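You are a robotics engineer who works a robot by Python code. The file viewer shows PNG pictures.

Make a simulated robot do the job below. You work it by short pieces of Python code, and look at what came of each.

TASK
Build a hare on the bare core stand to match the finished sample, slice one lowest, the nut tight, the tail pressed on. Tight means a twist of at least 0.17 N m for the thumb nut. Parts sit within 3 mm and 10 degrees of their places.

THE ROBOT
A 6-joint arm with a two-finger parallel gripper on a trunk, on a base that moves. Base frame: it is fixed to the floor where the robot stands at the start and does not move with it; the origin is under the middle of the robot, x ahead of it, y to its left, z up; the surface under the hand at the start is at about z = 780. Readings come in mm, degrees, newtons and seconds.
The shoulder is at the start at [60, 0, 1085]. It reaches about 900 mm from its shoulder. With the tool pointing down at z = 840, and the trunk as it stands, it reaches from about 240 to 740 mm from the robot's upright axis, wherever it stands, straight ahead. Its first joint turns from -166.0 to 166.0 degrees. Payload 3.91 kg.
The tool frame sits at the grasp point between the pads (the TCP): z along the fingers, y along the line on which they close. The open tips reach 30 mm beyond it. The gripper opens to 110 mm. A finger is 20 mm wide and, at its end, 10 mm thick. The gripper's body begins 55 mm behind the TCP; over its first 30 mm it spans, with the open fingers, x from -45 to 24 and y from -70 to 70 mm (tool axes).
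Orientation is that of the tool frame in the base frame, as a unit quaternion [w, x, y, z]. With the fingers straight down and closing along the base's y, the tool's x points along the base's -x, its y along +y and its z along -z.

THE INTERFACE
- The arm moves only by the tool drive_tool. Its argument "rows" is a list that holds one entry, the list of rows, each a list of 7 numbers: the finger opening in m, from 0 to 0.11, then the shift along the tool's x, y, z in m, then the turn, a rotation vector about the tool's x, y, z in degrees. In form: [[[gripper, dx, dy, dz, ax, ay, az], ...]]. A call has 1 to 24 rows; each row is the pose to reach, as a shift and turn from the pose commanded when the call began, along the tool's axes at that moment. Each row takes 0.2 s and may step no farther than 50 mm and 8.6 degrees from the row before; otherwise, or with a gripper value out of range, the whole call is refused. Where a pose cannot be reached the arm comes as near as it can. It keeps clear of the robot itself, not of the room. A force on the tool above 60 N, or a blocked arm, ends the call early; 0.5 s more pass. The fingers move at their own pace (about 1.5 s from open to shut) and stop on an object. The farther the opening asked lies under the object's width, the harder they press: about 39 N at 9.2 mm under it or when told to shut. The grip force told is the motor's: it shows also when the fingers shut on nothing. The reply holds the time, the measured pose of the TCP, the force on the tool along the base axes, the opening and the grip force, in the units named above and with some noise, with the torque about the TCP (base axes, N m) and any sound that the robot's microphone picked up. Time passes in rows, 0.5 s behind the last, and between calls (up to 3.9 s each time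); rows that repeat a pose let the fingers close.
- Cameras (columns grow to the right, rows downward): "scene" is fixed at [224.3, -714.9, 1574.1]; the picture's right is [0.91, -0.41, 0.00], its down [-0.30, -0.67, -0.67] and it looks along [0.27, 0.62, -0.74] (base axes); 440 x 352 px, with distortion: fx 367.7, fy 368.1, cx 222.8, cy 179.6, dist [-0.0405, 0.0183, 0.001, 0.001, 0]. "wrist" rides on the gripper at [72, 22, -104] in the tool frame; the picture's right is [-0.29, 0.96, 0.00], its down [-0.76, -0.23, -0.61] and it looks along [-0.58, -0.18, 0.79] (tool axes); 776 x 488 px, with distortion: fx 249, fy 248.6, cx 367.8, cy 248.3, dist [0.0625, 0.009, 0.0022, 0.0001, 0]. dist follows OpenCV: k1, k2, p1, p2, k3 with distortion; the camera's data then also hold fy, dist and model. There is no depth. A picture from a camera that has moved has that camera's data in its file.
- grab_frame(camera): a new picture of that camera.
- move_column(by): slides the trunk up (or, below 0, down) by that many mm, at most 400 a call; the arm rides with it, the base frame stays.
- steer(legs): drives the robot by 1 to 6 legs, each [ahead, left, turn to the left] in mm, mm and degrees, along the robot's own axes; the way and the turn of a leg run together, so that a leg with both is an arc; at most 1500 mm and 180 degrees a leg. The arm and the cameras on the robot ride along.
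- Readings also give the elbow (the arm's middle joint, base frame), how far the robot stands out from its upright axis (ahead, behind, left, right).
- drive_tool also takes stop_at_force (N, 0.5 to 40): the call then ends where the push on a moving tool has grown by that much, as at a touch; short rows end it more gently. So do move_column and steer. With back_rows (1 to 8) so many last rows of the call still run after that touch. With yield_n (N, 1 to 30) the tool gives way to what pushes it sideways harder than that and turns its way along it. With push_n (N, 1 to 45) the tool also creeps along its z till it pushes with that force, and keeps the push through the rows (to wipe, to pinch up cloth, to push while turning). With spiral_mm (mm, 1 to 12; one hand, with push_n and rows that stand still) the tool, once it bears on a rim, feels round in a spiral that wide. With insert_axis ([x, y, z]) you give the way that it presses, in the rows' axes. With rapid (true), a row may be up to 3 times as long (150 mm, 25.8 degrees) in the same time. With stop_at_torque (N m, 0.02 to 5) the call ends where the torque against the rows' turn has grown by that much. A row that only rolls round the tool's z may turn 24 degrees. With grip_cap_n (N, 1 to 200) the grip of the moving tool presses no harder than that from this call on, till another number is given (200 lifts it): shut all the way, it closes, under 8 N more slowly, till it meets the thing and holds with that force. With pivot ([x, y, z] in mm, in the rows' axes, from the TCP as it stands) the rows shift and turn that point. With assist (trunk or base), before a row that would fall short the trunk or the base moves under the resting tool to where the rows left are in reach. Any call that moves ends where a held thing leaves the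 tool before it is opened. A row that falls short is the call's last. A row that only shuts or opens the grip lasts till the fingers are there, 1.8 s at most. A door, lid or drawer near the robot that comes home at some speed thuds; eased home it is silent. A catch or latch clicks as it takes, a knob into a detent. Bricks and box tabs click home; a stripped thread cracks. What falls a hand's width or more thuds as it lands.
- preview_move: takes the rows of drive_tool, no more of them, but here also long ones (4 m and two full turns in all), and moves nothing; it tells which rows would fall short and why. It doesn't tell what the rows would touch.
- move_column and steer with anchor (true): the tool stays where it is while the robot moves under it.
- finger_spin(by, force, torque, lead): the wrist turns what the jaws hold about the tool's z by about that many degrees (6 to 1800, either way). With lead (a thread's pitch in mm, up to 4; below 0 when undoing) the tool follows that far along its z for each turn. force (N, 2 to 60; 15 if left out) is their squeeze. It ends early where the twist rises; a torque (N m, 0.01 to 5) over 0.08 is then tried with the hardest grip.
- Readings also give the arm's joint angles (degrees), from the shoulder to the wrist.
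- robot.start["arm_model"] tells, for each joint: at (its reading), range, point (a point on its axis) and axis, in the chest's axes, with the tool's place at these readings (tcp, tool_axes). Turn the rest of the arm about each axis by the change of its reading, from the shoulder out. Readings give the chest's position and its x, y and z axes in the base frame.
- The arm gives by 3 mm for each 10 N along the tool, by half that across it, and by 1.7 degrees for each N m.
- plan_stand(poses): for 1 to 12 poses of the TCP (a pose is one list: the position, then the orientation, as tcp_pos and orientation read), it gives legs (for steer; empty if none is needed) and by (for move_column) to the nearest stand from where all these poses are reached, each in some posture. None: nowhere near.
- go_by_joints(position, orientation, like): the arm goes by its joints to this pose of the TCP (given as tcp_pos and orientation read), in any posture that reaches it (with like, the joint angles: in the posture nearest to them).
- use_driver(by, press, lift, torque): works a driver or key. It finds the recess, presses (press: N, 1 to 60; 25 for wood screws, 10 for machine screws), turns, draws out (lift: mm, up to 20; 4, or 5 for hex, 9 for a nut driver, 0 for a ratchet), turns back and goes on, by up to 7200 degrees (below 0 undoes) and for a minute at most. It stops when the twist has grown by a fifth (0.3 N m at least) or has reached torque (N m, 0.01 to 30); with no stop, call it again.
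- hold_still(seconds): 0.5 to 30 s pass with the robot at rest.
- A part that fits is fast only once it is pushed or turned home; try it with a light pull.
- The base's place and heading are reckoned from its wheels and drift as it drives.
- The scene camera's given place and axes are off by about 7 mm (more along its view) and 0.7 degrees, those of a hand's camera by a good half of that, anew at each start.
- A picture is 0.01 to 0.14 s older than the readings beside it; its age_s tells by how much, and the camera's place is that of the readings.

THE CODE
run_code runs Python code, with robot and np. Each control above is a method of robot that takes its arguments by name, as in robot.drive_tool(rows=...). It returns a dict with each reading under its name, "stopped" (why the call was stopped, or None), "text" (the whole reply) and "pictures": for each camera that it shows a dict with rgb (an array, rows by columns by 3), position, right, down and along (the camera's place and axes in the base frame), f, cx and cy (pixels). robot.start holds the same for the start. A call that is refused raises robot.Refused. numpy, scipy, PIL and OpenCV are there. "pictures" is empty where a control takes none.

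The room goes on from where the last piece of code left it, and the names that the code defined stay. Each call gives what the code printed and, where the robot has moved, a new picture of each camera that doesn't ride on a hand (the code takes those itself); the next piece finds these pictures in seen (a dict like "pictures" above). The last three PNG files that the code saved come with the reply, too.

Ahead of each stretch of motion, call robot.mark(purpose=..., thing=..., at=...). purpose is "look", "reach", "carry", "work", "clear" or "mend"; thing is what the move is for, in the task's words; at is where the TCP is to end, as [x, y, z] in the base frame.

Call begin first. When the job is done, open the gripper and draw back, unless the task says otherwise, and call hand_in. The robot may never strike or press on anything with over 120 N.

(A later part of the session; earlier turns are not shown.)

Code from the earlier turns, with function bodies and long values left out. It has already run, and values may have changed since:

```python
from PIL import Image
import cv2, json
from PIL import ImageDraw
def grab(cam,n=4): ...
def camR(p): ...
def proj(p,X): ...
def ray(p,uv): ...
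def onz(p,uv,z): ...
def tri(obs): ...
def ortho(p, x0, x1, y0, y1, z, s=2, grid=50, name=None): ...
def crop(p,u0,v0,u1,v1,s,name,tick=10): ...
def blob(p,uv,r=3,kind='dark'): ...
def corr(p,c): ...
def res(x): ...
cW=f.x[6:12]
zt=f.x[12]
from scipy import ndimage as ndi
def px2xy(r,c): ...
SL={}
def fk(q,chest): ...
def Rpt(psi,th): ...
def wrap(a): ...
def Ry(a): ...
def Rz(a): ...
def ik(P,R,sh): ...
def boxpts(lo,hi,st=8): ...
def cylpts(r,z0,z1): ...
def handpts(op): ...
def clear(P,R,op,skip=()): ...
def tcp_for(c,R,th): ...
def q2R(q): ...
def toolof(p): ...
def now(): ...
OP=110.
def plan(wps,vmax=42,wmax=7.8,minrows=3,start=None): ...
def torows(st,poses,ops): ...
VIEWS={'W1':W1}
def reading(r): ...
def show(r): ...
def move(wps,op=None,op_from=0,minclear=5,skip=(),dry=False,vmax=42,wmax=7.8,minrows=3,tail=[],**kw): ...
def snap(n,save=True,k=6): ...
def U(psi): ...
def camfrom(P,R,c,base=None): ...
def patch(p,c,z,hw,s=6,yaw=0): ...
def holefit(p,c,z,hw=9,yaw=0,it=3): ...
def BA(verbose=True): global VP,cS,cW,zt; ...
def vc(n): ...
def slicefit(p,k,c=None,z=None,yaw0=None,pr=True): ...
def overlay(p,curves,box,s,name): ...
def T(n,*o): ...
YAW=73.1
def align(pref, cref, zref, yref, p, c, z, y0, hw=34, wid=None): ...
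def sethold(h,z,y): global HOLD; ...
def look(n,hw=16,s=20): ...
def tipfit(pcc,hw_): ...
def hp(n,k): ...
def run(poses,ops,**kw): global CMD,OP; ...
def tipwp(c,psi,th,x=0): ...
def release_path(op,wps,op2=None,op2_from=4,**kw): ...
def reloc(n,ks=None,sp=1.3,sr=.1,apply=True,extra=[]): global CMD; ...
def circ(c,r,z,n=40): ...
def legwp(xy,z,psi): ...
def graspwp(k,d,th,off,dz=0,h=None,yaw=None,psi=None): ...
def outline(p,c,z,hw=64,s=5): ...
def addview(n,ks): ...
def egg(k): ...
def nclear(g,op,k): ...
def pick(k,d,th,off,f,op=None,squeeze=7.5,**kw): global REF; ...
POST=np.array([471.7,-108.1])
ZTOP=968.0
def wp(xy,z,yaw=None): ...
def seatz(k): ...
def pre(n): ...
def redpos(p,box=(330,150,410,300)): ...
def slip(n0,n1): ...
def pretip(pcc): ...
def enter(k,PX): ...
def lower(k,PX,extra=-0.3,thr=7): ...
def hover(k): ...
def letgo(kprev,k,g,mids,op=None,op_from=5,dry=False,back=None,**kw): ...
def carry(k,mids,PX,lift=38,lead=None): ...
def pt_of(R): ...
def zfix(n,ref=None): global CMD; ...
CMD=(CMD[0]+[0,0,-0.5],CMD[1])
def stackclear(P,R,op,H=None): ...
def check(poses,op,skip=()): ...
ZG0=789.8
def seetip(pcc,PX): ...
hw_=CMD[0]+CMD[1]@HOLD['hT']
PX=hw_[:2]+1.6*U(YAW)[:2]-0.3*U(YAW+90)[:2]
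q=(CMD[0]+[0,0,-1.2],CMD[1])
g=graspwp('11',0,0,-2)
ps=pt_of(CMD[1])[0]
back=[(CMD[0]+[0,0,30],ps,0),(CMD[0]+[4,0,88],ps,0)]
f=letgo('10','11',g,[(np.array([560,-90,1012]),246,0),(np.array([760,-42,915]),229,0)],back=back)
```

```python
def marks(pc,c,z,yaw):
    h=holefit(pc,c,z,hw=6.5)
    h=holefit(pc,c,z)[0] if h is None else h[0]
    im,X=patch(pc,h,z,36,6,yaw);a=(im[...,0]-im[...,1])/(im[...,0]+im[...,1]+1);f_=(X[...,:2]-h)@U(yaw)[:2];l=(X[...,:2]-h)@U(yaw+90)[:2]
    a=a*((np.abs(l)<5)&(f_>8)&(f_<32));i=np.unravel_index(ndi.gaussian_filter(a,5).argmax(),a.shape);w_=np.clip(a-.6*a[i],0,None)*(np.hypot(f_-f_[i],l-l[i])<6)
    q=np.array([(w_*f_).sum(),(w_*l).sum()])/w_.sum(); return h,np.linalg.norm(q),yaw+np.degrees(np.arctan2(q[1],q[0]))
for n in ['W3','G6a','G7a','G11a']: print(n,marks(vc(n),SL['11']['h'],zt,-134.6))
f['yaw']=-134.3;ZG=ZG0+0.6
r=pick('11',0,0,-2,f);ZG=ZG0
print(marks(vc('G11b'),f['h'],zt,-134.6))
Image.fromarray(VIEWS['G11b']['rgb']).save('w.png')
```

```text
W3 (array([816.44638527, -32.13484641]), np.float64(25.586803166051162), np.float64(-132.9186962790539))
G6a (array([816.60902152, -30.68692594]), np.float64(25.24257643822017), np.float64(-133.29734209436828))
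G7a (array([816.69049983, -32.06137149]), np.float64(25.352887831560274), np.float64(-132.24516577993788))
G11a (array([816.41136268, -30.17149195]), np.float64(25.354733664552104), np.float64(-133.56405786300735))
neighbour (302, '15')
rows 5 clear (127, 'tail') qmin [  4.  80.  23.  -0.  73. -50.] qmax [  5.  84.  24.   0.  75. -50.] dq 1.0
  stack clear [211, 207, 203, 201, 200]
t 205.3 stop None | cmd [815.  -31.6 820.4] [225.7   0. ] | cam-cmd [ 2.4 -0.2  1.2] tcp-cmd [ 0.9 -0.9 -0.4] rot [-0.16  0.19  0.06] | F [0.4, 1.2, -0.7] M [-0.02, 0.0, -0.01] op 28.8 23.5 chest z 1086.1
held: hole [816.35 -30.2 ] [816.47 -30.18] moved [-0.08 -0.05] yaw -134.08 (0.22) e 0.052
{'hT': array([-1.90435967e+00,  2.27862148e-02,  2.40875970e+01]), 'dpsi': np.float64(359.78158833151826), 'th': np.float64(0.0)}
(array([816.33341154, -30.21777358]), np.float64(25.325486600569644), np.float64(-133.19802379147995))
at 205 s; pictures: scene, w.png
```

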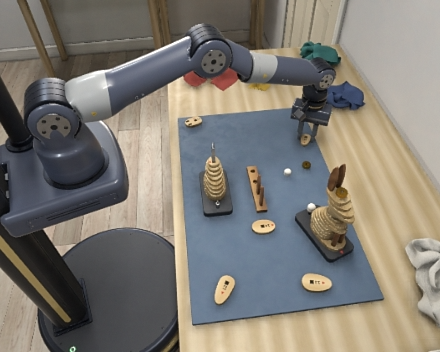

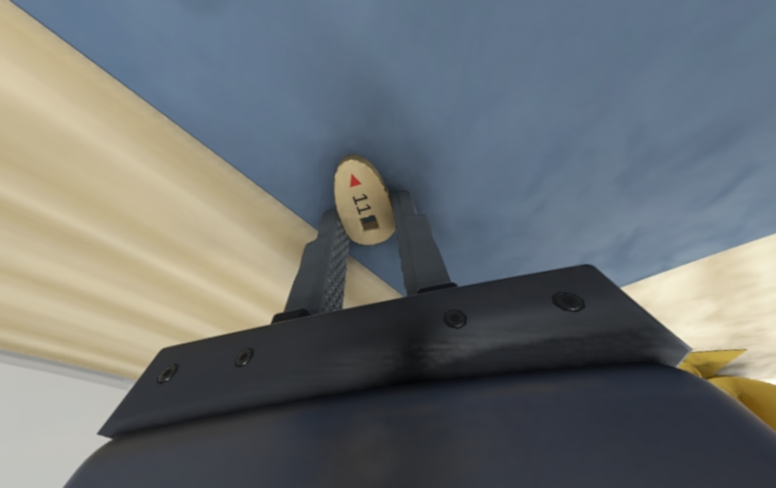

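```python
HOLD['dpsi']=-0.7
robot.mark(purpose='carry',thing='slice eleven',at=wp(POST,seatz(11))[0].round().tolist())
e=wp(POST+48*U(YAW-90)[:2],ZTOP+19)
r=move([(CMD[0]+[-2,0,38],224,0),(np.array([680,-75,975]),160,0),e])
def pre(n,k):
    p=snap(n,False,10);pcc=camfrom(*CMD,cW,p)
    im,X=patch(pcc,POST,ZTOP,12,22,YAW); lo,hi=np.percentile(im,[1,99.5]); I=Image.fromarray(np.clip((im-lo)/(hi-lo)*255,0,255).astype(np.uint8)); d=ImageDraw.Draw(I); c=12*22
    for a in np.linspace(0,2*np.pi,16,endpoint=False): x,y=c+2.15*22*np.cos(a),c+2.15*22*np.sin(a); d.ellipse([x-1,y-1,x+1,y+1],fill='lime')
    d.ellipse([c-1,c-1,c+1,c+1],fill='red')
    J=Image.new('RGB',(528+776,528));J.paste(I,(0,0));J.paste(Image.fromarray(p['rgb']),(528,0));J.save('a.png')
    if k: slip('G%sb'%k,n)
    return pcc
print(POST);pcc=pre('P11p','11')
```

```text
rows 23 clear (19, 'post') qmin [  4.  26.  24.  -0.  57. -50.] qmax [21. 83. 97.  0. 75. 87.] dq 7.0
  stack clear [203, 210, 214, 213, 209, 204, 201, 187, 172, 158, 144, 132, 121, 111, 102, 95, 89, 85, 82, 80, 78, 78, 78]
t 210.9 stop None | cmd [ 518.2 -120.2 1011.1] [72.4  0. ] | cam-cmd [2.7 1.4 0.7] tcp-cmd [ 1.2  0.1 -1.1] rot [ 0.04 -0.01  0.23] | F [0.1, -0.8, 0.3] M [0.0, 0.01, -0.02] op 28.8 23.2 chest z 1084.6
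[ 471.7 -108.1]
arrow [25.36  0.18] slip [0.02 0.  ]
at 211 s; pictures: scene, a.png
```

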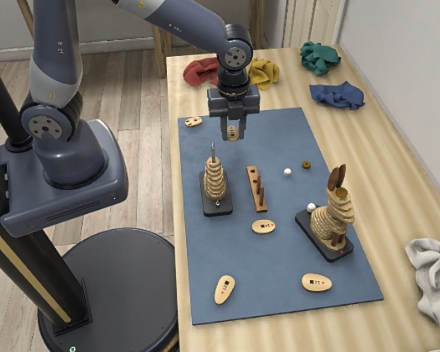

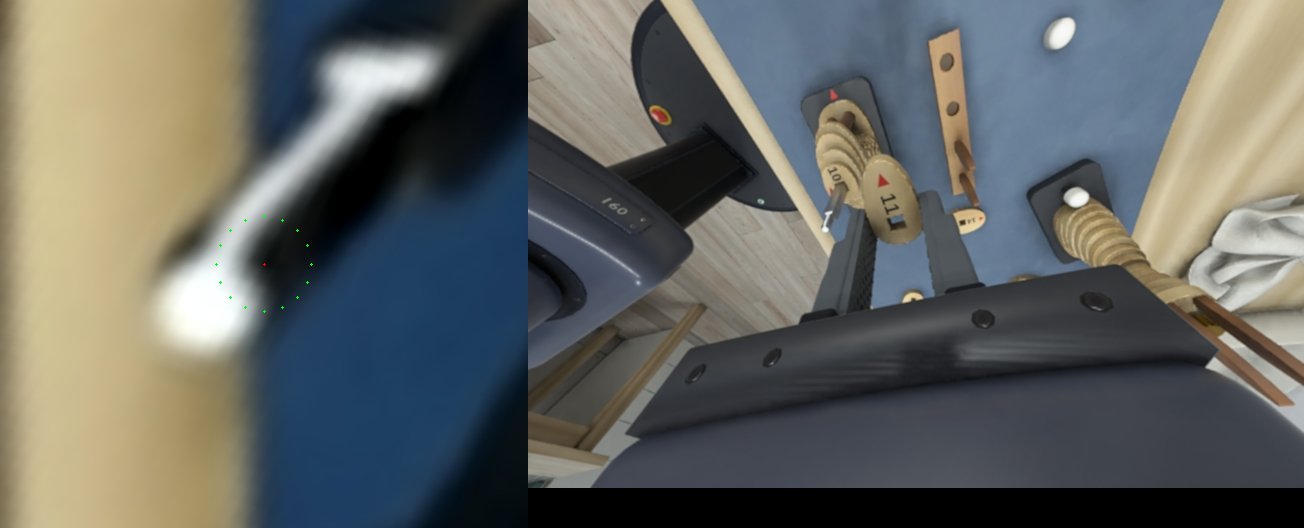

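```python
def disc(p,uv,r):
    im=p['rgb'].astype(float).min(-1);u,v=uv
    for _ in range(5):
        Uu,Vv=np.meshgrid(np.arange(int(u)-r,int(u)+r+1),np.arange(int(v)-r,int(v)+r+1));a=im[Vv,Uu];m=(Uu-u)**2+(Vv-v)**2<=r*r
        w_=(a>np.percentile(a[m],90)-25)*m;u=(w_*Uu).sum()/w_.sum();v=(w_*Vv).sum()/w_.sum()
    return np.array([u,v])
TO={}
for n,uv,r_ in [('P4c',(145,238),26),('P5c',(240,233),18),('P6c',(276,235),13),('P7c',(307,235),11),('P8c',(324,245),9),('P9c',(336,238),8),('P1a',(353.7,125.3),4),('P2a',(357.5,157),4)]:
    TO[n]=disc(VIEWS[n],uv,r_)
TO['P11p']=proj(pcc,np.array([[*(POST-2.0*U(YAW)[:2]+2.7*U(YAW+90)[:2]),ZTOP]]))[0]
for n in ['P7c','P8c','P9c','P2a']:
    reloc(n,ks=['10','14','13','12']+(['4','5','6','3'] if n=='P2a' else []),sp=.8,apply=False)
reloc('P11p',ks=['14'],sp=.8,apply=False)
for ns in (['P4c','P5c','P6c','P7c','P8c','P9c'],['P4c','P5c','P6c','P7c','P8c','P9c','P1a','P2a'],list(TO)):
    T('tip',*[(vc(n),TO[n]) for n in ns])
for n in TO: print(n,TO[n].round(1),[onz(vc(n),TO[n],z)[:2].round(1) for z in (968,970)],(VP[n][0]-VIEWS[n]['cmd'][0]).round(1))
overlay(pcc,[([[687.2,-138.2,798],[584.1,-134.4,800],[595.9,-96,800],[488.3,-53.4,804.5],[*SL['14']['h'],zt],[*POST,903],[*POST,948],[*POST,968]],'red')],(270,20,560,250),5,'a.png');
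```

```text
reloc ['10', '14'] [ 0.25  0.03 -0.03  0.01  0.02  0.06] res 0.4
reloc ['10', '14'] [ 0.16 -0.71  0.44 -0.03  0.02  0.05] res 0.4
reloc ['10', '14'] [ 0.39 -0.75 -0.02 -0.01  0.    0.04] res 0.4
reloc ['4', '5', '6', '3'] [ 1.09 -1.43  0.7  -0.11 -0.14  0.02] res 0.6
reloc ['14'] [ 2.42 -0.02 -0.08  0.   -0.07  0.05] res 0.5
tip [ 471.2 -108.   969. ] [[-0.1, 0.7], [0.8, 1.6], [1.4, -4.3], [-2.4, -0.4], [1.8, 1.7], [-0.9, 0.3]]
tip [ 471.8 -108.2  967.9] [[6.8, 1.0], [1.5, 2.1], [0.8, -3.7], [-3.5, -0.1], [0.4, 1.6], [-2.2, 0.3], [-0.0, 0.2], [-1.0, 0.5]]
tip [ 471.7 -108.3  968.3] [[3.5, -0.0], [0.4, 1.4], [0.2, -4.4], [-3.8, -0.5], [0.3, 1.3], [-2.2, 0.0], [-0.0, -0.2], [-1.2, 0.5], [-0.4, -1.2]]
P4c [145.  239.9] [array([ 472.2, -108.6]), array([ 470.2, -107.5])] [ 0.3 -0.1  1. ]
P5c [240.2 232.5] [array([ 471.8, -108.5]), array([ 470.6, -107.8])] [ 0.6 -0.5 -0.5]
P6c [275.7 233.3] [array([ 472.3, -107.8]), array([ 471.3, -107.3])] [ 0.6 -0.3  0.1]
P7c [307.  234.4] [array([ 471.2, -107.8]), array([ 470.4, -107.5])] [ 0.2  0.  -0. ]
P8c [323.9 245.8] [array([ 471.7, -108.6]), array([ 471. , -108.5])] [ 0.2 -0.7  0.4]
P9c [335.7 237.4] [array([ 471.2, -108. ]), array([ 470.7, -107.8])] [ 0.4 -0.8 -0. ]
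P1a [354.  125.4] [array([ 471.8, -108.3]), array([ 471.9, -107. ])] [ 0.7 -0.1  0.3]
P2a [356.8 156.4] [array([ 472.6, -108.4]), array([ 472.6, -109.3])] [ 1.1 -1.4  0.7]
P11p [296.8 229.2] [array([ 471.1, -109.2]), array([ 472.4, -108.5])] [ 2.4 -0.  -0.1]
at 211 s; pictures: a.png
```

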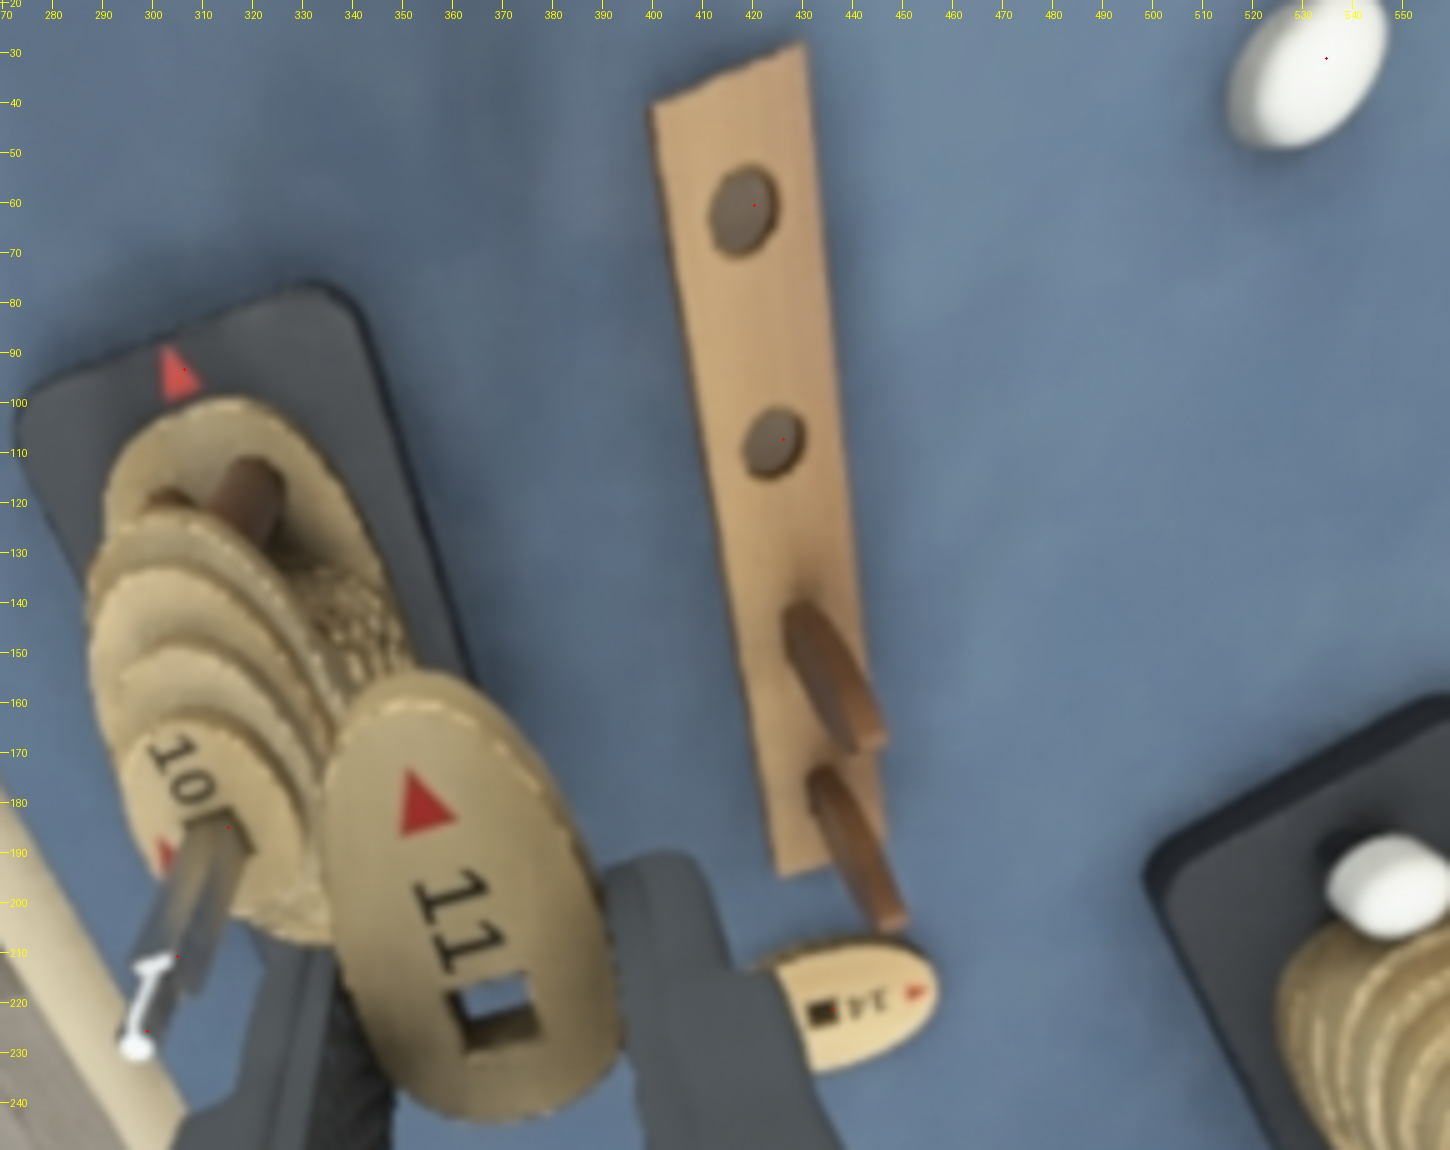

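```python
ZTOP=968.5
def track(n0,n1,LM):
    p0,p1=VIEWS[n0],VIEWS[n1];c0_,c1_=camfrom(*p0['cmd'],cW,p0),camfrom(*p1['cmd'],cW,p1);out=[]
    for L in LM:
        A=patch(c0_,L,L[2],10,6)[0][...,1];B=patch(c1_,L,L[2],15,6)[0][...,1]
        m=cv2.matchTemplate(B,A,cv2.TM_CCOEFF_NORMED);i=np.unravel_index(m.argmax(),m.shape);d=-(np.array(i)-30)/6
        print('  mark',np.round(L),d.round(2),round(float(m.max()),2))
        if m.max()>.85: out.append(d)
    return np.median(out,0) if out else None
LM=[np.array(v,float) for v in ([584.1,-134.4,800],[595.9,-96,800],[488.3,-53.4,804.5],[*SL['14']['h'],zt])]
PX=onz(pcc,TO['P11p'],ZTOP+0.5)[:2];print(PX)
r=move([wp(PX+6*U(YAW-90)[:2],ZTOP+17),wp(PX,ZTOP+13.5)],vmax=22)
p=snap('P11a',False);d=track('P11p','P11a',LM);print(d)
Image.fromarray(p['rgb']).save('w.png')
```

```text
[ 469.18478781 -108.87400649]
rows 5 clear (11, 'post') qmin [21. 20. 98. -0. 53. 86.] qmax [ 21.  25. 107.   0.  56.  87.] dq 3.0
  stack clear [78, 77, 77, 75, 73]
t 212.2 stop None | cmd [ 469.7 -107.1 1006.1] [72.4  0. ] | cam-cmd [ 0.5  1.1 -0.4] tcp-cmd [-0.3 -0.5 -0.6] rot [ 0.03 -0.02  0.25] | F [-0.3, -0.5, 0.0] M [0.01, -0.02, -0.01] op 28.8 23.5 chest z 1084.6
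  mark [ 584. -134.  800.] [ 1.17 -0.5 ] 0.97
  mark [596. -96. 800.] [ 1.  -0.5] 0.96
  mark [488. -53. 804.] [ 1.5  -0.67] 0.98
  mark [ 533. -273.  796.] [ 1.17 -0.67] 0.97
[ 1.16666667 -0.58333333]
at 212 s; pictures: scene, w.png
```

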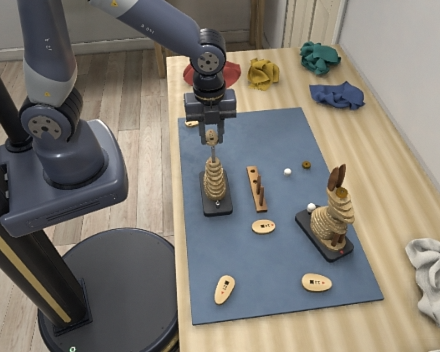

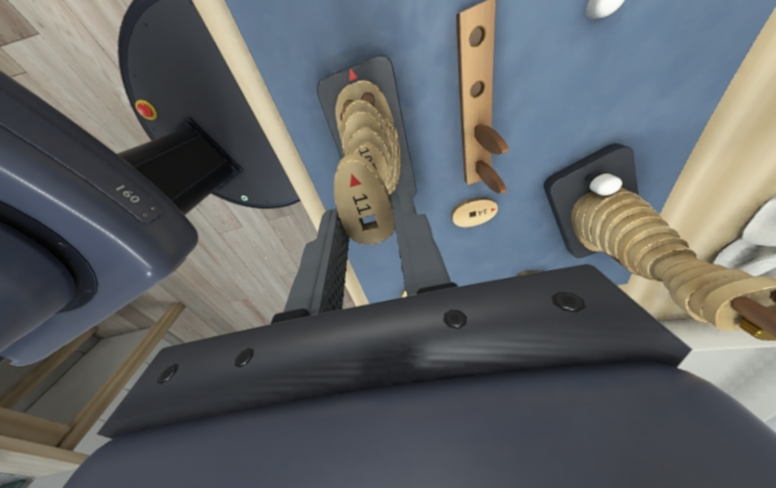

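```python
def look2(n):
    p=snap(n,False,12); pcc=camfrom(*CMD,cW,p); hw_=CMD[0]+CMD[1]@HOLD['hT']; s=40; hw=7.5
    im,X=patch(pcc,hw_,hw_[2],hw,s,YAW); im=255*np.clip(im/np.percentile(im,97),0,1)**0.8
    I=Image.fromarray(im.astype(np.uint8)); d=ImageDraw.Draw(I); c=hw*s
    for a in range(-4,5):
        for b in range(-4,5): d.ellipse([c+a*s-1,c+b*s-1,c+a*s+1,c+b*s+1],fill='red' if a==b==0 else 'lime')
    J=Image.new('RGB',(I.width+776,I.height));J.paste(I,(0,0));J.paste(Image.fromarray(p['rgb']),(I.width,0));J.save('a.png')
    return pcc,hw_
PX=PX+[1.15,-0.45]
r=move([wp(PX,ZTOP+12),wp(PX,ZTOP+0.3)],vmax=6,stop_at_force=4,minclear=0)
pcc,hw_=look2('P11b')
```

```text
rows 5 clear (9, 'post') qmin [ 21.  20. 107.  -0.  51.  86.] qmax [ 21.  22. 107.   0.  53.  86.] dq 1.0
  stack clear [71, 68, 63, 60, 59]
t 213.5 stop None | cmd [ 470.9 -107.5  992.9] [72.4  0. ] | cam-cmd [0.6 1.6 1.7] tcp-cmd [ 1.8 -0.6 -0.9] rot [0.02 0.03 0.2 ] | F [0.6, 0.3, -0.5] M [0.0, -0.02, -0.02] op 28.8 23.2 chest z 1084.6
at 214 s; pictures: scene, a.png
```

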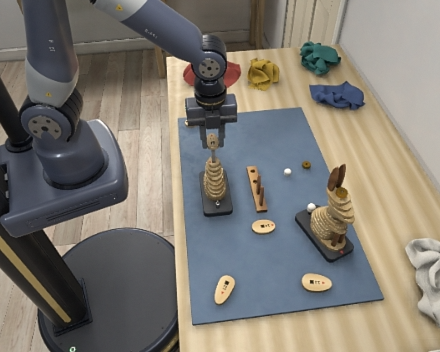

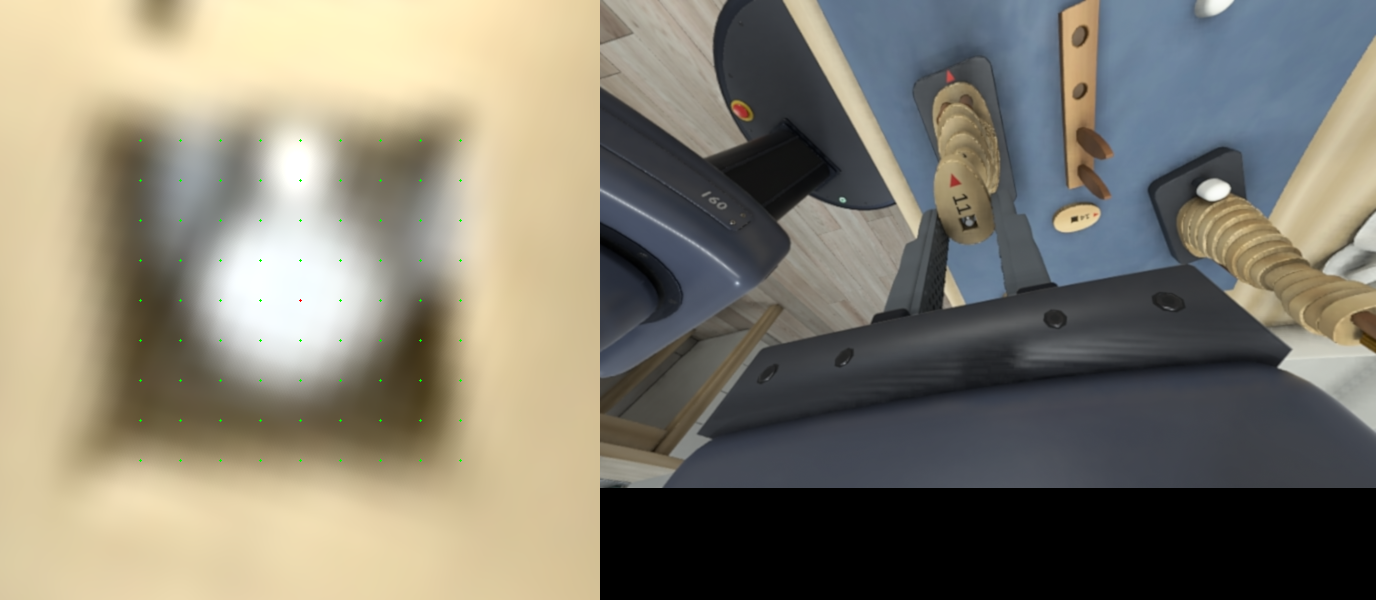

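```python
s_=slip('G11b','P11b'); assert np.abs(s_).max()<.9
PX=hw_[:2]-0.3*U(YAW)[:2]-0.2*U(YAW+90)[:2]
r=lower('11',PX,extra=-1.0)
```

```text
arrow [25.36  0.18] slip [-0.03 -0.03]
rows 9 clear (9, 'post') qmin [ 21.  22. 108.  -0.  41.  86.] qmax [ 21.  30. 110.   0.  50.  86.] dq 2.0
  stack clear [57, 51, 42, 34, 25, 16, 9, 4, 3]
t 216.4 stop None | cmd [ 471.  -107.8  936.5] [72.4  0. ] | cam-cmd [2.7 1.  2.3] tcp-cmd [ 1.  -0.6  1.2] rot [-0.05 -0.15 -0.18] | F [0.4, -1.3, 3.4] M [-0.04, -0.03, 0.0] op 28.8 23.0 chest z 1084.7
slice top [ 470.44 -109.67  912.41] expected 913.41
at 216 s; pictures: scene, w.png
```

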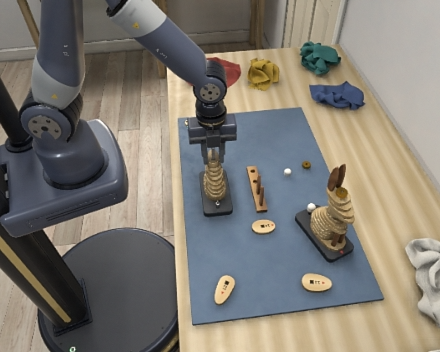

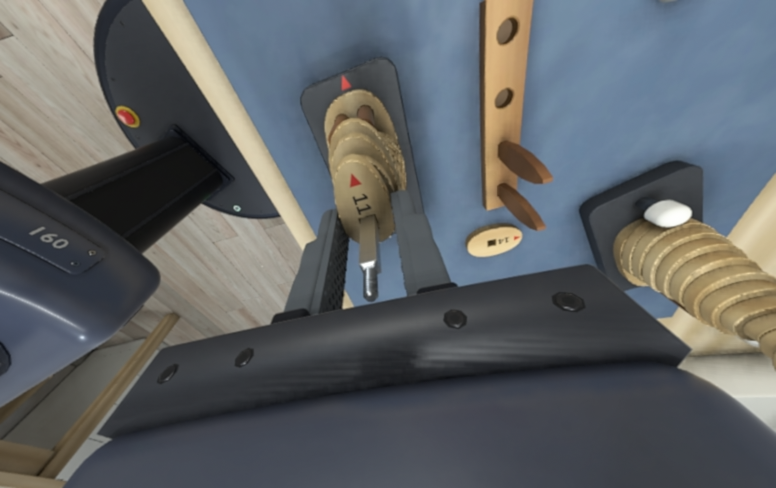

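```python
STACK=11
g=graspwp('12',0,30,-1)
ps=pt_of(CMD[1])[0]
back=[(CMD[0]+[0,0,25],ps,0),(CMD[0]+[-2,-8,76],ps+2,0)]
f=letgo('11','12',g,[(np.array([435,-225,1000]),135,12),(np.array([398,-345,920]),200,26)],back=back)
```

```text
rows 24 clear (19, 'post') qmin [ 21.  20.  84. -43.  43. -56.] qmax [ 45.  53. 109.   4.  72.  86.] dq 12.0
  stack clear [9, 34, 70, 69, 69, 70, 70, 71, 73, 77, 82, 89, 97, 106, 116, 123, 129, 131, 133, 138, 137, 135, 133, 132]
grasp clear (116, 'sears') (133, '13') [ 45.  59.  88. -46.  44. -51.]
rows 24 clear (19, 'post') qmin [ 21.  20.  84. -43.  43. -56.] qmax [ 45.  53. 109.   4.  72.  86.] dq 12.0
  stack clear [9, 34, 70, 69, 69, 70, 70, 71, 73, 77, 82, 89, 97, 106, 116, 123, 129, 131, 133, 138, 137, 135, 133, 132]
t 217.7 stop None | cmd [ 471.  -107.8  936.5] [72.4  0. ] | cam-cmd [3.1 1.3 1.5] tcp-cmd [1.4 0.7 0.9] rot [ 0.    0.03 -0.28] | F [0.2, -0.3, -0.5] M [0.02, 0.0, -0.04] op 42.0 0.0 chest z 1084.6
   > mean force: [0.0, 0.05, 0.46]
rows 24 clear (19, 'post') qmin [ 21.  20.  84. -43.  43. -56.] qmax [ 45.  53. 109.   4.  72.  86.] dq 12.0
  stack clear [9, 34, 70, 69, 69, 70, 70, 71, 73, 77, 82, 89, 97, 106, 116, 123, 129, 131, 133, 138, 137, 135, 133, 132]
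t 223.1 stop None | cmd [ 390.  -372.9  862.8] [223.  30.] | cam-cmd [1.8 0.2 1.3] tcp-cmd [ 0.7 -0.8 -0.7] rot [ 0.4   0.11 -0.15] | F [0.4, -0.3, -0.8] M [0.03, -0.01, 0.01] op 49.7 0.1 chest z 1084.9
slice 12 hole [ 385.46 -375.99] side 8.86 yaw -136.82 centroid along 15.2 across 0.07 front 53.1 rear -18.0 left 18.2 right -18.0 widest at 4.7
map diff [-0.6  0.6] yaw diff 0.2
at 223 s; pictures: scene, a.png
```

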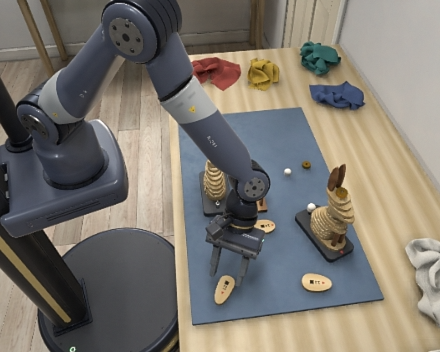

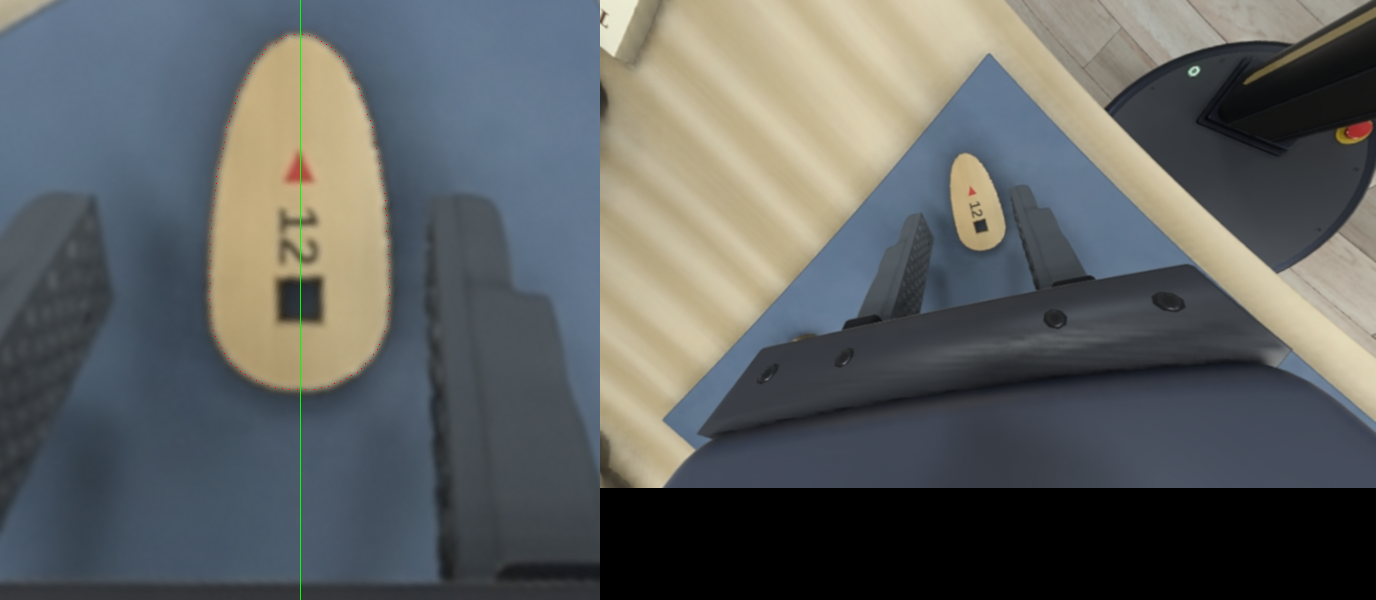

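```python
def sethold(h,z,y):
    global HOLD
    HOLD=dict(hT=CMD[1].T@(np.array([h[0],h[1],z])-CMD[0]),dpsi=wrap(pt_of(CMD[1])[0]-y-90)+90,th=pt_of(CMD[1])[1]); print(HOLD)
r=pick('12',0,30,-1,f)
r,PX=carry('12',[(np.array([412,-300,950]),165,30)],np.array([471.0,-107.8]),lead=85)
```

```text
neighbour (133, '13')
rows 5 clear (116, 'ear2') qmin [ 45.  54.  88. -46.  44. -55.] qmax [ 45.  59.  89. -43.  47. -51.] dq 2.0
  stack clear [130, 126, 120, 117, 116]
t 225.0 stop None | cmd [ 389.4 -372.3  820.8] [223.2  30. ] | cam-cmd [ 0.8 -0.   1.5] tcp-cmd [-1.  -1.5  0.7] rot [ 0.22 -0.29  0.12] | F [0.9, -0.4, 1.9] M [-0.03, -0.04, -0.01] op 34.7 23.3 chest z 1085.0
held: hole [ 385.88 -375.75] [ 385.85 -375.81] moved [0.41 0.24] yaw -137.03 (-0.21) e 0.037
{'hT': array([-8.01354698, -0.10888829, 23.62700394]), 'dpsi': np.float64(0.21392204663692382), 'th': np.float64(29.999999999999996)}
held clearance (np.float64(5.8), 'post')
rows 24 clear (14, 'post') qmin [ 38.  26.  77. -45.  45. -55.] qmax [ 49.  58. 103.  31.  88.  52.] dq 7.0
  stack clear [120, 131, 139, 138, 133, 127, 124, 122, 123, 120, 118, 116, 112, 109, 107, 106, 105, 103, 100, 95, 82, 72, 68, 63]
t 230.2 stop None | cmd [ 469.7 -112.5 1007. ] [73.3 30. ] | cam-cmd [2.3 1.8 1. ] tcp-cmd [ 0.9  0.1 -1.5] rot [-0.07  0.13 -0.28] | F [-1.4, -0.2, -0.3] M [-0.02, -0.01, -0.01] op 34.7 23.4 chest z 1084.9
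arrow [25.67  0.18] slip [-0.09 -0.01]
tip through hole [ 470.51 -107.86] dia 4.0
rows 5 clear (12, 'post') qmin [ 38.  27. 104.  31.  63.  50.] qmax [ 38.  28. 104.  31.  65.  51.] dq 1.0
  stack clear [61, 57, 53, 50, 49]
t 231.5 stop None | cmd [ 469.4 -112.5  993.3] [73.3 30. ] | cam-cmd [0.8 2.4 1. ] tcp-cmd [ 0.9  0.3 -1.4] rot [-0.01  0.11 -0.26] | F [-0.6, 0.1, 0.6] M [-0.02, -0.01, 0.02] op 34.7 23.0 chest z 1084.9
tip dia 4.2 tip-hole front,left [ 0.01 -0.05] hole shift [0.04 0.29] tip at [ 470.49 -107.72]
correction front,left [0.14 0.24] -> [ 470.51 -107.64]
at 232 s; pictures: scene, a.png
```

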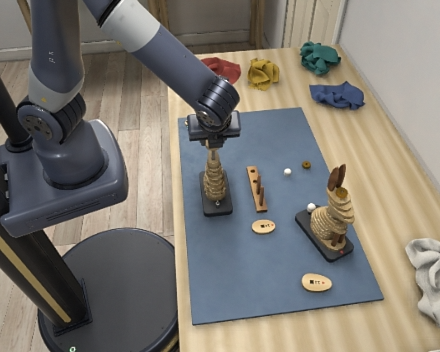

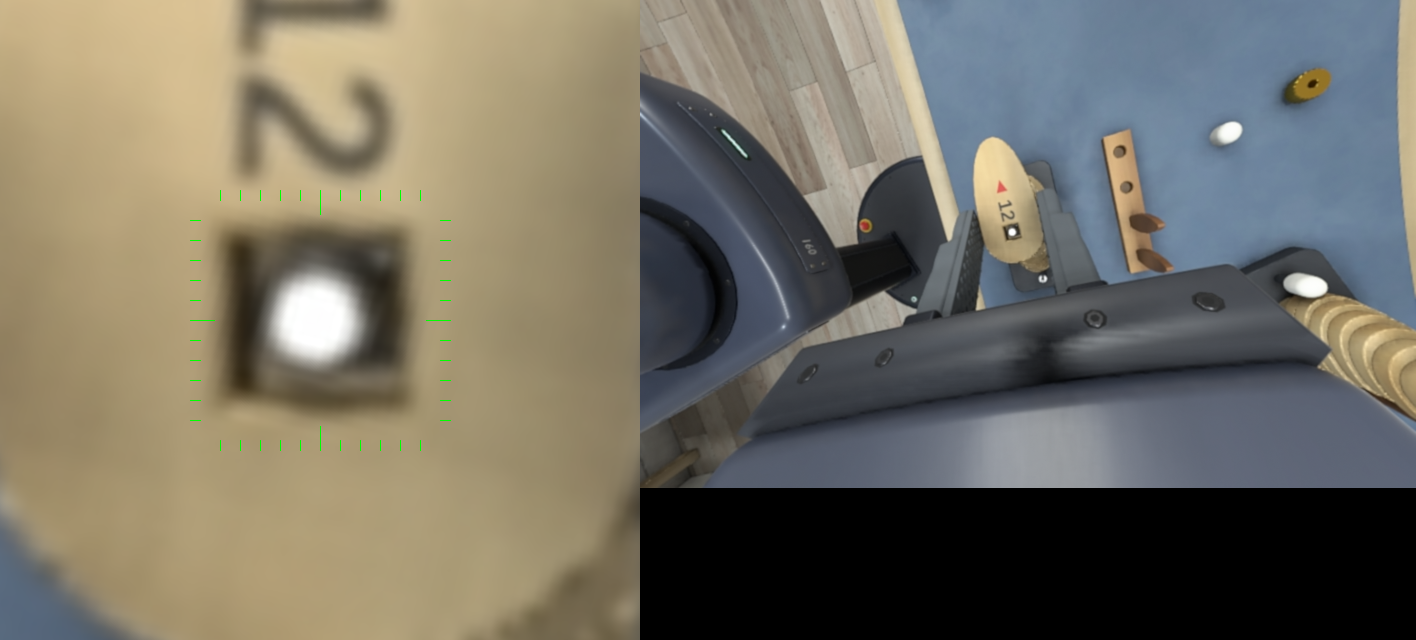

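```python
PX=(PX+CMD[0][:2]+(CMD[1]@HOLD['hT'])[:2])/2
r=lower('12',PX,extra=-0.3)
assert r['stopped'] is None and r['ft_force'][2]<6
STACK=12;CUT=305
g=graspwp('13',0,30,0)
ps=pt_of(CMD[1])[0]
back=[(CMD[0]-6*U(ps)+[0,0,16],ps,30),(CMD[0]-50*U(ps)+[5,0,35],ps-4,30)]
f=letgo('12','13',g,[(np.array([495,-300,960]),25,30),(np.array([540,-430,905]),-22,30)],back=back)
```

```text
rows 8 clear (11, 'post') qmin [ 38.  29. 104.  32.  57.  45.] qmax [ 38.  34. 106.  34.  63.  50.] dq 1.0
  stack clear [47, 41, 32, 24, 16, 9, 5, 3]
t 233.8 stop None | cmd [ 469.3 -112.4  947.5] [73.3 30. ] | cam-cmd [2.3 0.1 2. ] tcp-cmd [0.8 0.2 0. ] rot [-0.04  0.06 -0.25] | F [0.8, 0.8, 5.3] M [-0.03, -0.03, 0.0] op 34.7 23.5 chest z 1085.0
slice top [ 470.61 -107.74  923.01] expected 923.31
rows 18 clear (22, 'post') qmin [39. 32. 72. 29. 21. 46.] qmax [ 56.  60. 105.  41.  64. 135.] dq 10.0
  stack clear [8, 25, 42, 52, 60, 69, 81, 96, 114, 133, 149, 156, 166, 177, 188, 194, 198, 199]
grasp clear (31, 'shead') (125, '14') [ 52.  66.  71.  34.  18. 129.]
rows 18 clear (22, 'post') qmin [39. 32. 72. 29. 21. 46.] qmax [ 56.  60. 105.  41.  64. 135.] dq 10.0
  stack clear [8, 25, 42, 52, 60, 69, 81, 96, 114, 133, 149, 156, 166, 177, 188, 194, 198, 199]
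t 235.2 stop None | cmd [ 469.3 -112.4  947.5] [73.3 30. ] | cam-cmd [3.  2.2 1.2] tcp-cmd [1.4 0.2 0.3] rot [-0.01  0.25 -0.15] | F [0.0, 0.8, -0.3] M [0.04, 0.0, -0.01] op 48.7 0.0 chest z 1084.9
   > mean force: [-0.03, 0.24, 1.06]
rows 18 clear (22, 'post') qmin [39. 32. 72. 29. 21. 46.] qmax [ 56.  60. 105.  41.  64. 135.] dq 10.0
  stack clear [8, 25, 42, 52, 60, 69, 81, 96, 114, 133, 149, 156, 166, 177, 188, 194, 198, 199]
t 239.9 stop None | cmd [ 557.1 -451.4  862.8] [-31.8  30. ] | cam-cmd [1.8 1.3 0.9] tcp-cmd [-1.  -0.7  0.4] rot [0.16 0.08 0.17] | F [-0.3, 0.4, -0.9] M [0.01, 0.02, 0.01] op 55.8 0.0 chest z 1084.9
slice 13 hole [ 562.59 -453.42] side 8.53 yaw -31.00 centroid along 10.2 across 0.23 front 44.9 rear -21.7 left 21.3 right -20.8 widest at 3.4
map diff [0.1 1.4] yaw diff 0.8
at 240 s; pictures: scene, w.png, a.png
```

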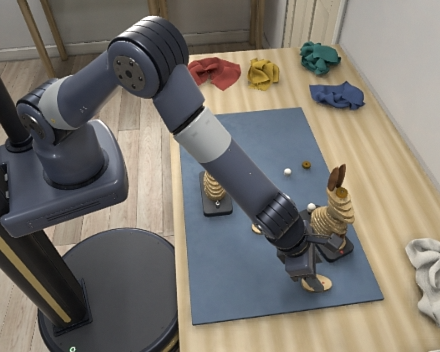

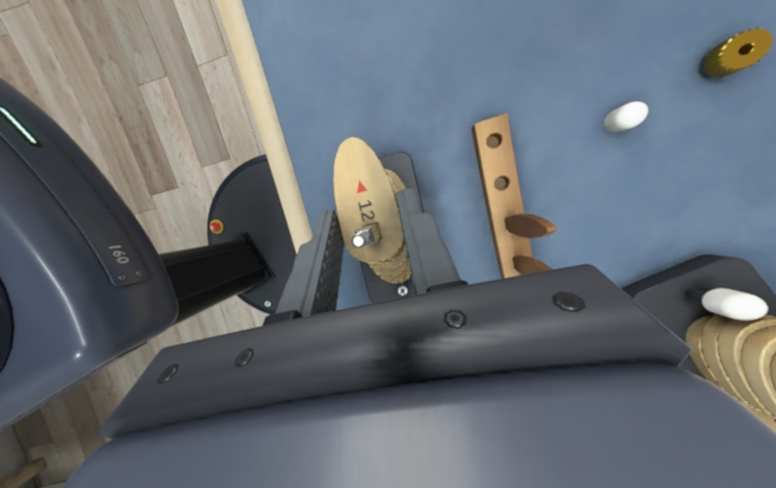

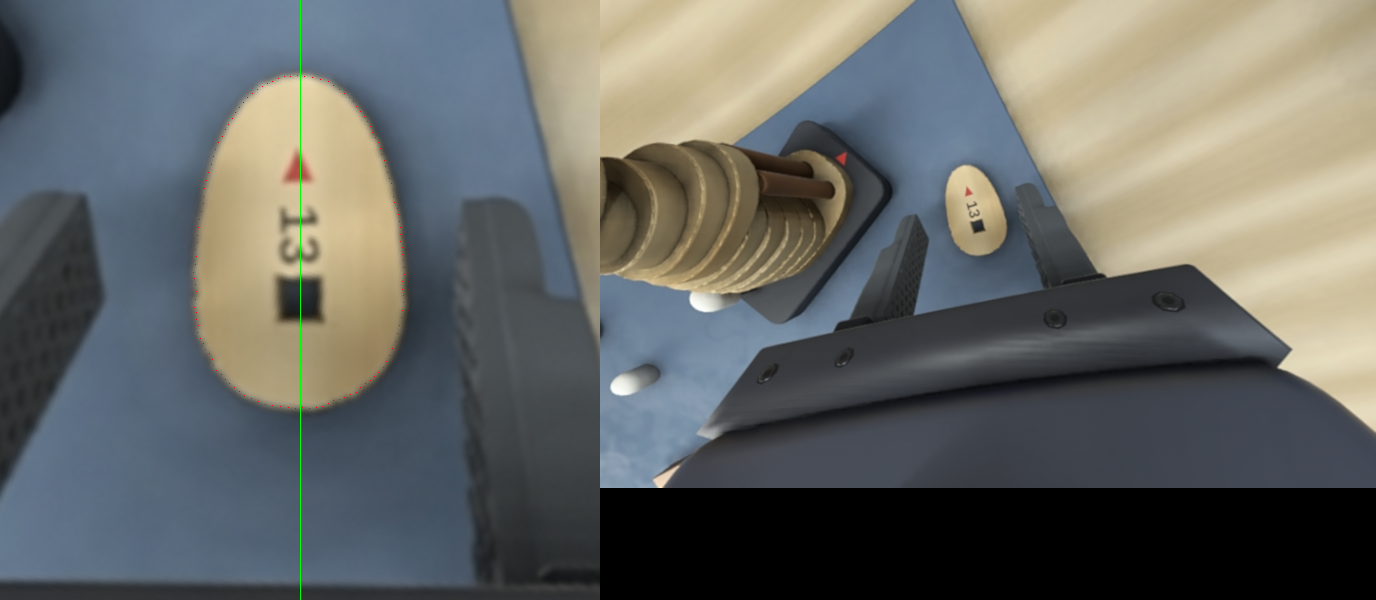

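```python
f['yaw']=-30.7
r=pick('13',0,30,0,f)
r,PX=carry('13',[(np.array([515,-335,950]),12,30)],np.array([470.8,-107.7]),lead=80)
```

```text
neighbour (122, '14')
rows 5 clear (31, 'shead') qmin [ 52.  61.  71.  29.  18. 127.] qmax [ 52.  66.  72.  36.  21. 134.] dq 3.0
  stack clear [198, 194, 189, 187, 186]
t 241.7 stop None | cmd [ 557.1 -450.2  820.8] [-30.7  30. ] | cam-cmd [2.2 2.  1.2] tcp-cmd [ 1.7 -0.1  0. ] rot [ 0.31 -0.14 -0.08] | F [0.2, -0.2, -0.6] M [0.04, 0.01, 0.01] op 41.0 23.6 chest z 1084.9
held: hole [ 562.67 -452.92] [ 562.72 -453.08] moved [0.08 0.49] yaw -31.35 (-0.65) e 0.078
{'hT': array([-6.90065587, -0.46765298, 24.26953192]), 'dpsi': np.float64(0.648950655182972), 'th': np.float64(29.999999999999996)}
held clearance (np.float64(6.2), 'post')
rows 18 clear (17, 'post') qmin [38. 27. 71. 30. 19. 51.] qmax [ 55.  64. 103.  42.  70. 133.] dq 11.0
  stack clear [189, 198, 190, 178, 165, 153, 145, 142, 128, 115, 105, 97, 90, 82, 69, 62, 58, 53]
t 246.3 stop None | cmd [ 469.5 -113.7 1007. ] [73.7 30. ] | cam-cmd [0.1 0.6 0.1] tcp-cmd [ 0.5 -0.6 -2.1] rot [ 0.29  0.21 -0.22] | F [-1.0, 0.1, -0.6] M [0.0, -0.03, 0.01] op 41.0 23.2 chest z 1084.9
arrow [25.95  0.12] slip [-0.09 -0.  ]
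tip through hole [ 471.14 -107.85] dia 4.1
rows 5 clear (15, 'post') qmin [ 38.  27. 103.  31.  64.  50.] qmax [ 38.  28. 104.  31.  65.  51.] dq 1.0
  stack clear [51, 47, 43, 40, 39]
t 247.6 stop None | cmd [ 469.7 -113.8  993.3] [73.7 30. ] | cam-cmd [2.  1.7 1.8] tcp-cmd [ 0.7 -0.7 -0.9] rot [ 0.34  0.21 -0.22] | F [0.4, 0.0, -0.3] M [-0.01, 0.0, -0.02] op 41.0 23.0 chest z 1084.9
tip dia 4.2 tip-hole front,left [-2.45  0.63] hole shift [ 1.96 -0.1 ] tip at [ 470.36 -108.11]
correction front,left [-0.4   0.53] -> [ 470.38 -108.02]
at 248 s; pictures: scene, a.png
```

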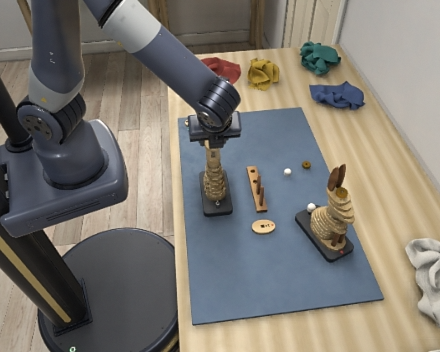

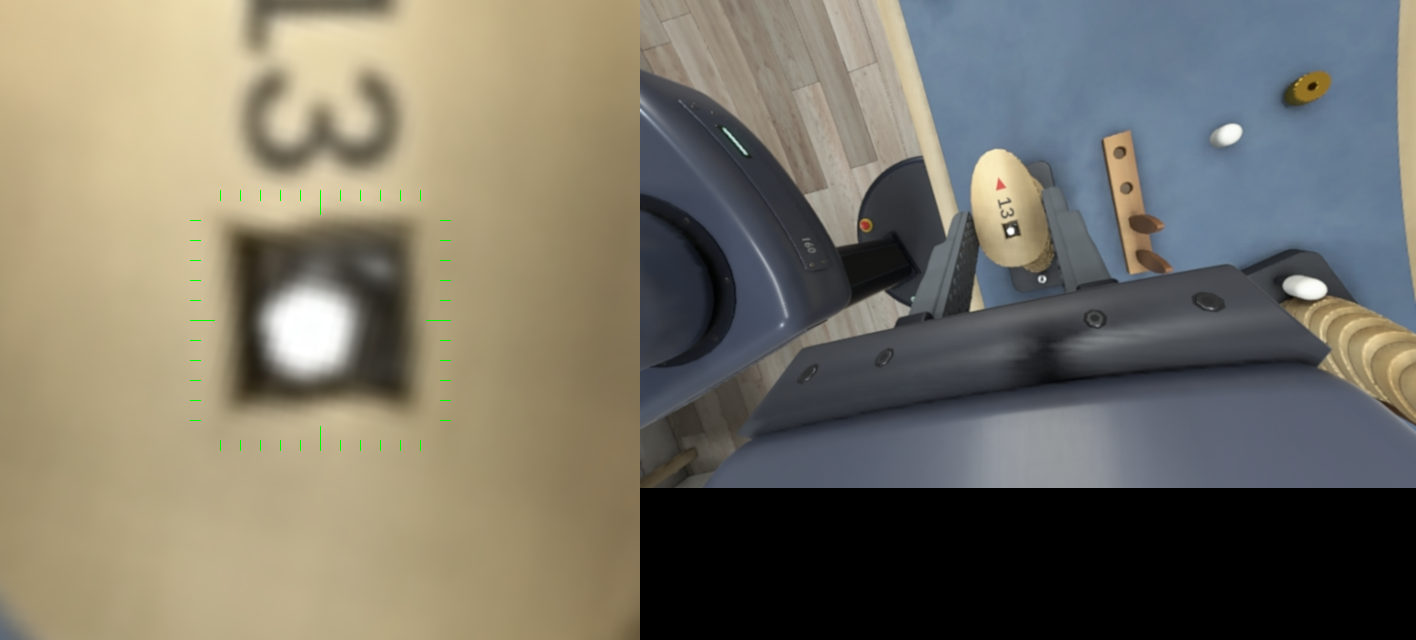

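```python
r=lower('13',PX,extra=-0.3)
assert r['stopped'] is None and r['ft_force'][2]<6.5
STACK=13
h14=SL['14']['h']+2.4*U(SL['14']['yaw'])[:2]
g=graspwp('14',90,30,2,h=h14)
ps=pt_of(CMD[1])[0]
back=[(CMD[0]-6*U(ps)+[0,0,14],ps,30),(CMD[0]-50*U(ps)+[14,0,22],ps,30)]
print(round(stackclear(g[0],Rpt(g[1],g[2]),73)))
letgo('13','14',g,[(np.array([510,-250,925]),72,30)],back=back,op=73,dry=True)
```

```text
rows 7 clear (15, 'post') qmin [ 38.  29. 104.  31.  58.  46.] qmax [ 38.  33. 105.  33.  63.  50.] dq 1.0
  stack clear [37, 31, 23, 15, 9, 5, 3]
t 249.6 stop None | cmd [ 469.1 -114.1  957.4] [73.7 30. ] | cam-cmd [2.  0.9 1.6] tcp-cmd [0.5 1.1 0.4] rot [ 0.3   0.08 -0.26] | F [-0.5, -0.3, 0.0] M [0.03, 0.03, 0.0] op 41.0 23.6 chest z 1085.0
slice top [ 470.38 -108.02  932.91] expected 933.21
76
rows 9 clear (27, 'post') qmin [39. 32. 71. 28. 60. 45.] qmax [ 48.  61. 105.  32.  68.  47.] dq 6.0
  stack clear [12, 20, 30, 40, 58, 68, 71, 74, 75]
grasp clear (32, 'sbody') (415, '15') [48. 66. 70. 29. 63. 43.]
at 250 s; pictures: scene, w.png
```

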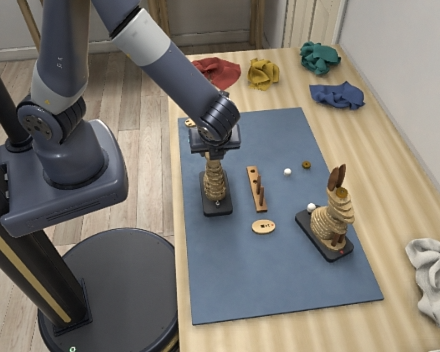

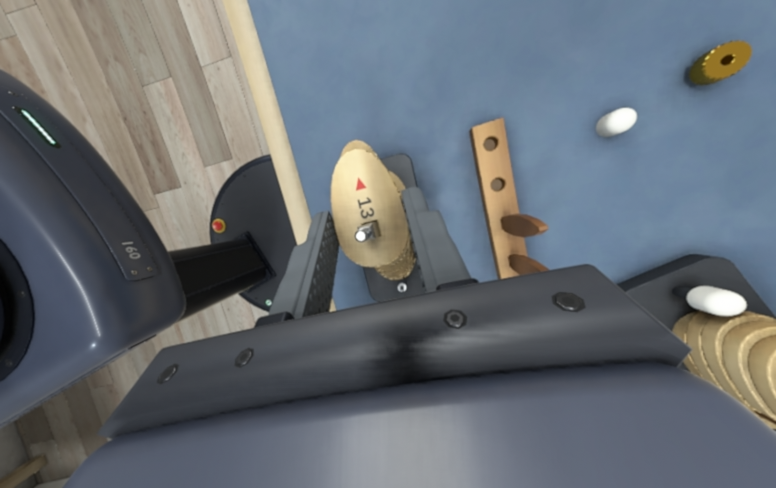

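```python
q=(CMD[0]+[0,0,-0.9],CMD[1]); r=run([q],[OP])
f=letgo('13','14',g,[(np.array([510,-250,925]),72,30)],back=back,op=73,op_from=3)
```

```text
t 249.8 stop None | cmd [ 469.1 -114.1  956.5] [73.7 30. ] | cam-cmd [1.9 1.  2.2] tcp-cmd [0.3 1.2 1.1] rot [ 0.32  0.08 -0.23] | F [-0.4, -0.3, 5.3] M [-0.04, -0.02, 0.02] op 41.0 23.5 chest z 1085.0
rows 9 clear (27, 'post') qmin [39. 32. 71. 28. 60. 45.] qmax [ 48.  61. 105.  32.  68.  47.] dq 6.0
  stack clear [12, 19, 30, 40, 58, 68, 71, 74, 75]
grasp clear (32, 'sbody') (415, '15') [48. 66. 70. 29. 63. 43.]
rows 9 clear (27, 'post') qmin [39. 32. 71. 28. 60. 45.] qmax [ 48.  61. 105.  32.  68.  47.] dq 6.0
  stack clear [12, 19, 30, 40, 58, 68, 71, 74, 75]
t 250.8 stop None | cmd [ 469.1 -114.1  956.5] [73.7 30. ] | cam-cmd [1.6 1.2 2. ] tcp-cmd [0.1 1.4 0.8] rot [ 0.33  0.14 -0.24] | F [0.0, -0.8, 0.7] M [-0.01, -0.01, 0.02] op 54.8 0.1 chest z 1084.9
   > mean force: [0.33, 0.06, 0.45]
rows 9 clear (27, 'post') qmin [39. 32. 71. 28. 60. 45.] qmax [ 48.  61. 105.  32.  68.  47.] dq 6.0
  stack clear [12, 19, 30, 40, 58, 68, 71, 74, 75]
t 253.4 stop None | cmd [ 532.8 -282.2  862.8] [71.4 30. ] | cam-cmd [2.4 0.3 2.4] tcp-cmd [ 1.2  0.3 -0.6] rot [0.2  0.14 0.22] | F [0.7, 0.5, 0.2] M [0.02, 0.01, 0.02] op 72.7 0.0 chest z 1084.9
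slice 14 hole [ 532.04 -272.31] side 8.72 yaw -17.71 centroid along 2.2 across -0.12 front 32.2 rear -27.1 left 20.1 right -20.4 widest at 0.2
map diff [-1.1  1.2] yaw diff 0.9
at 253 s; pictures: scene, a.png
```

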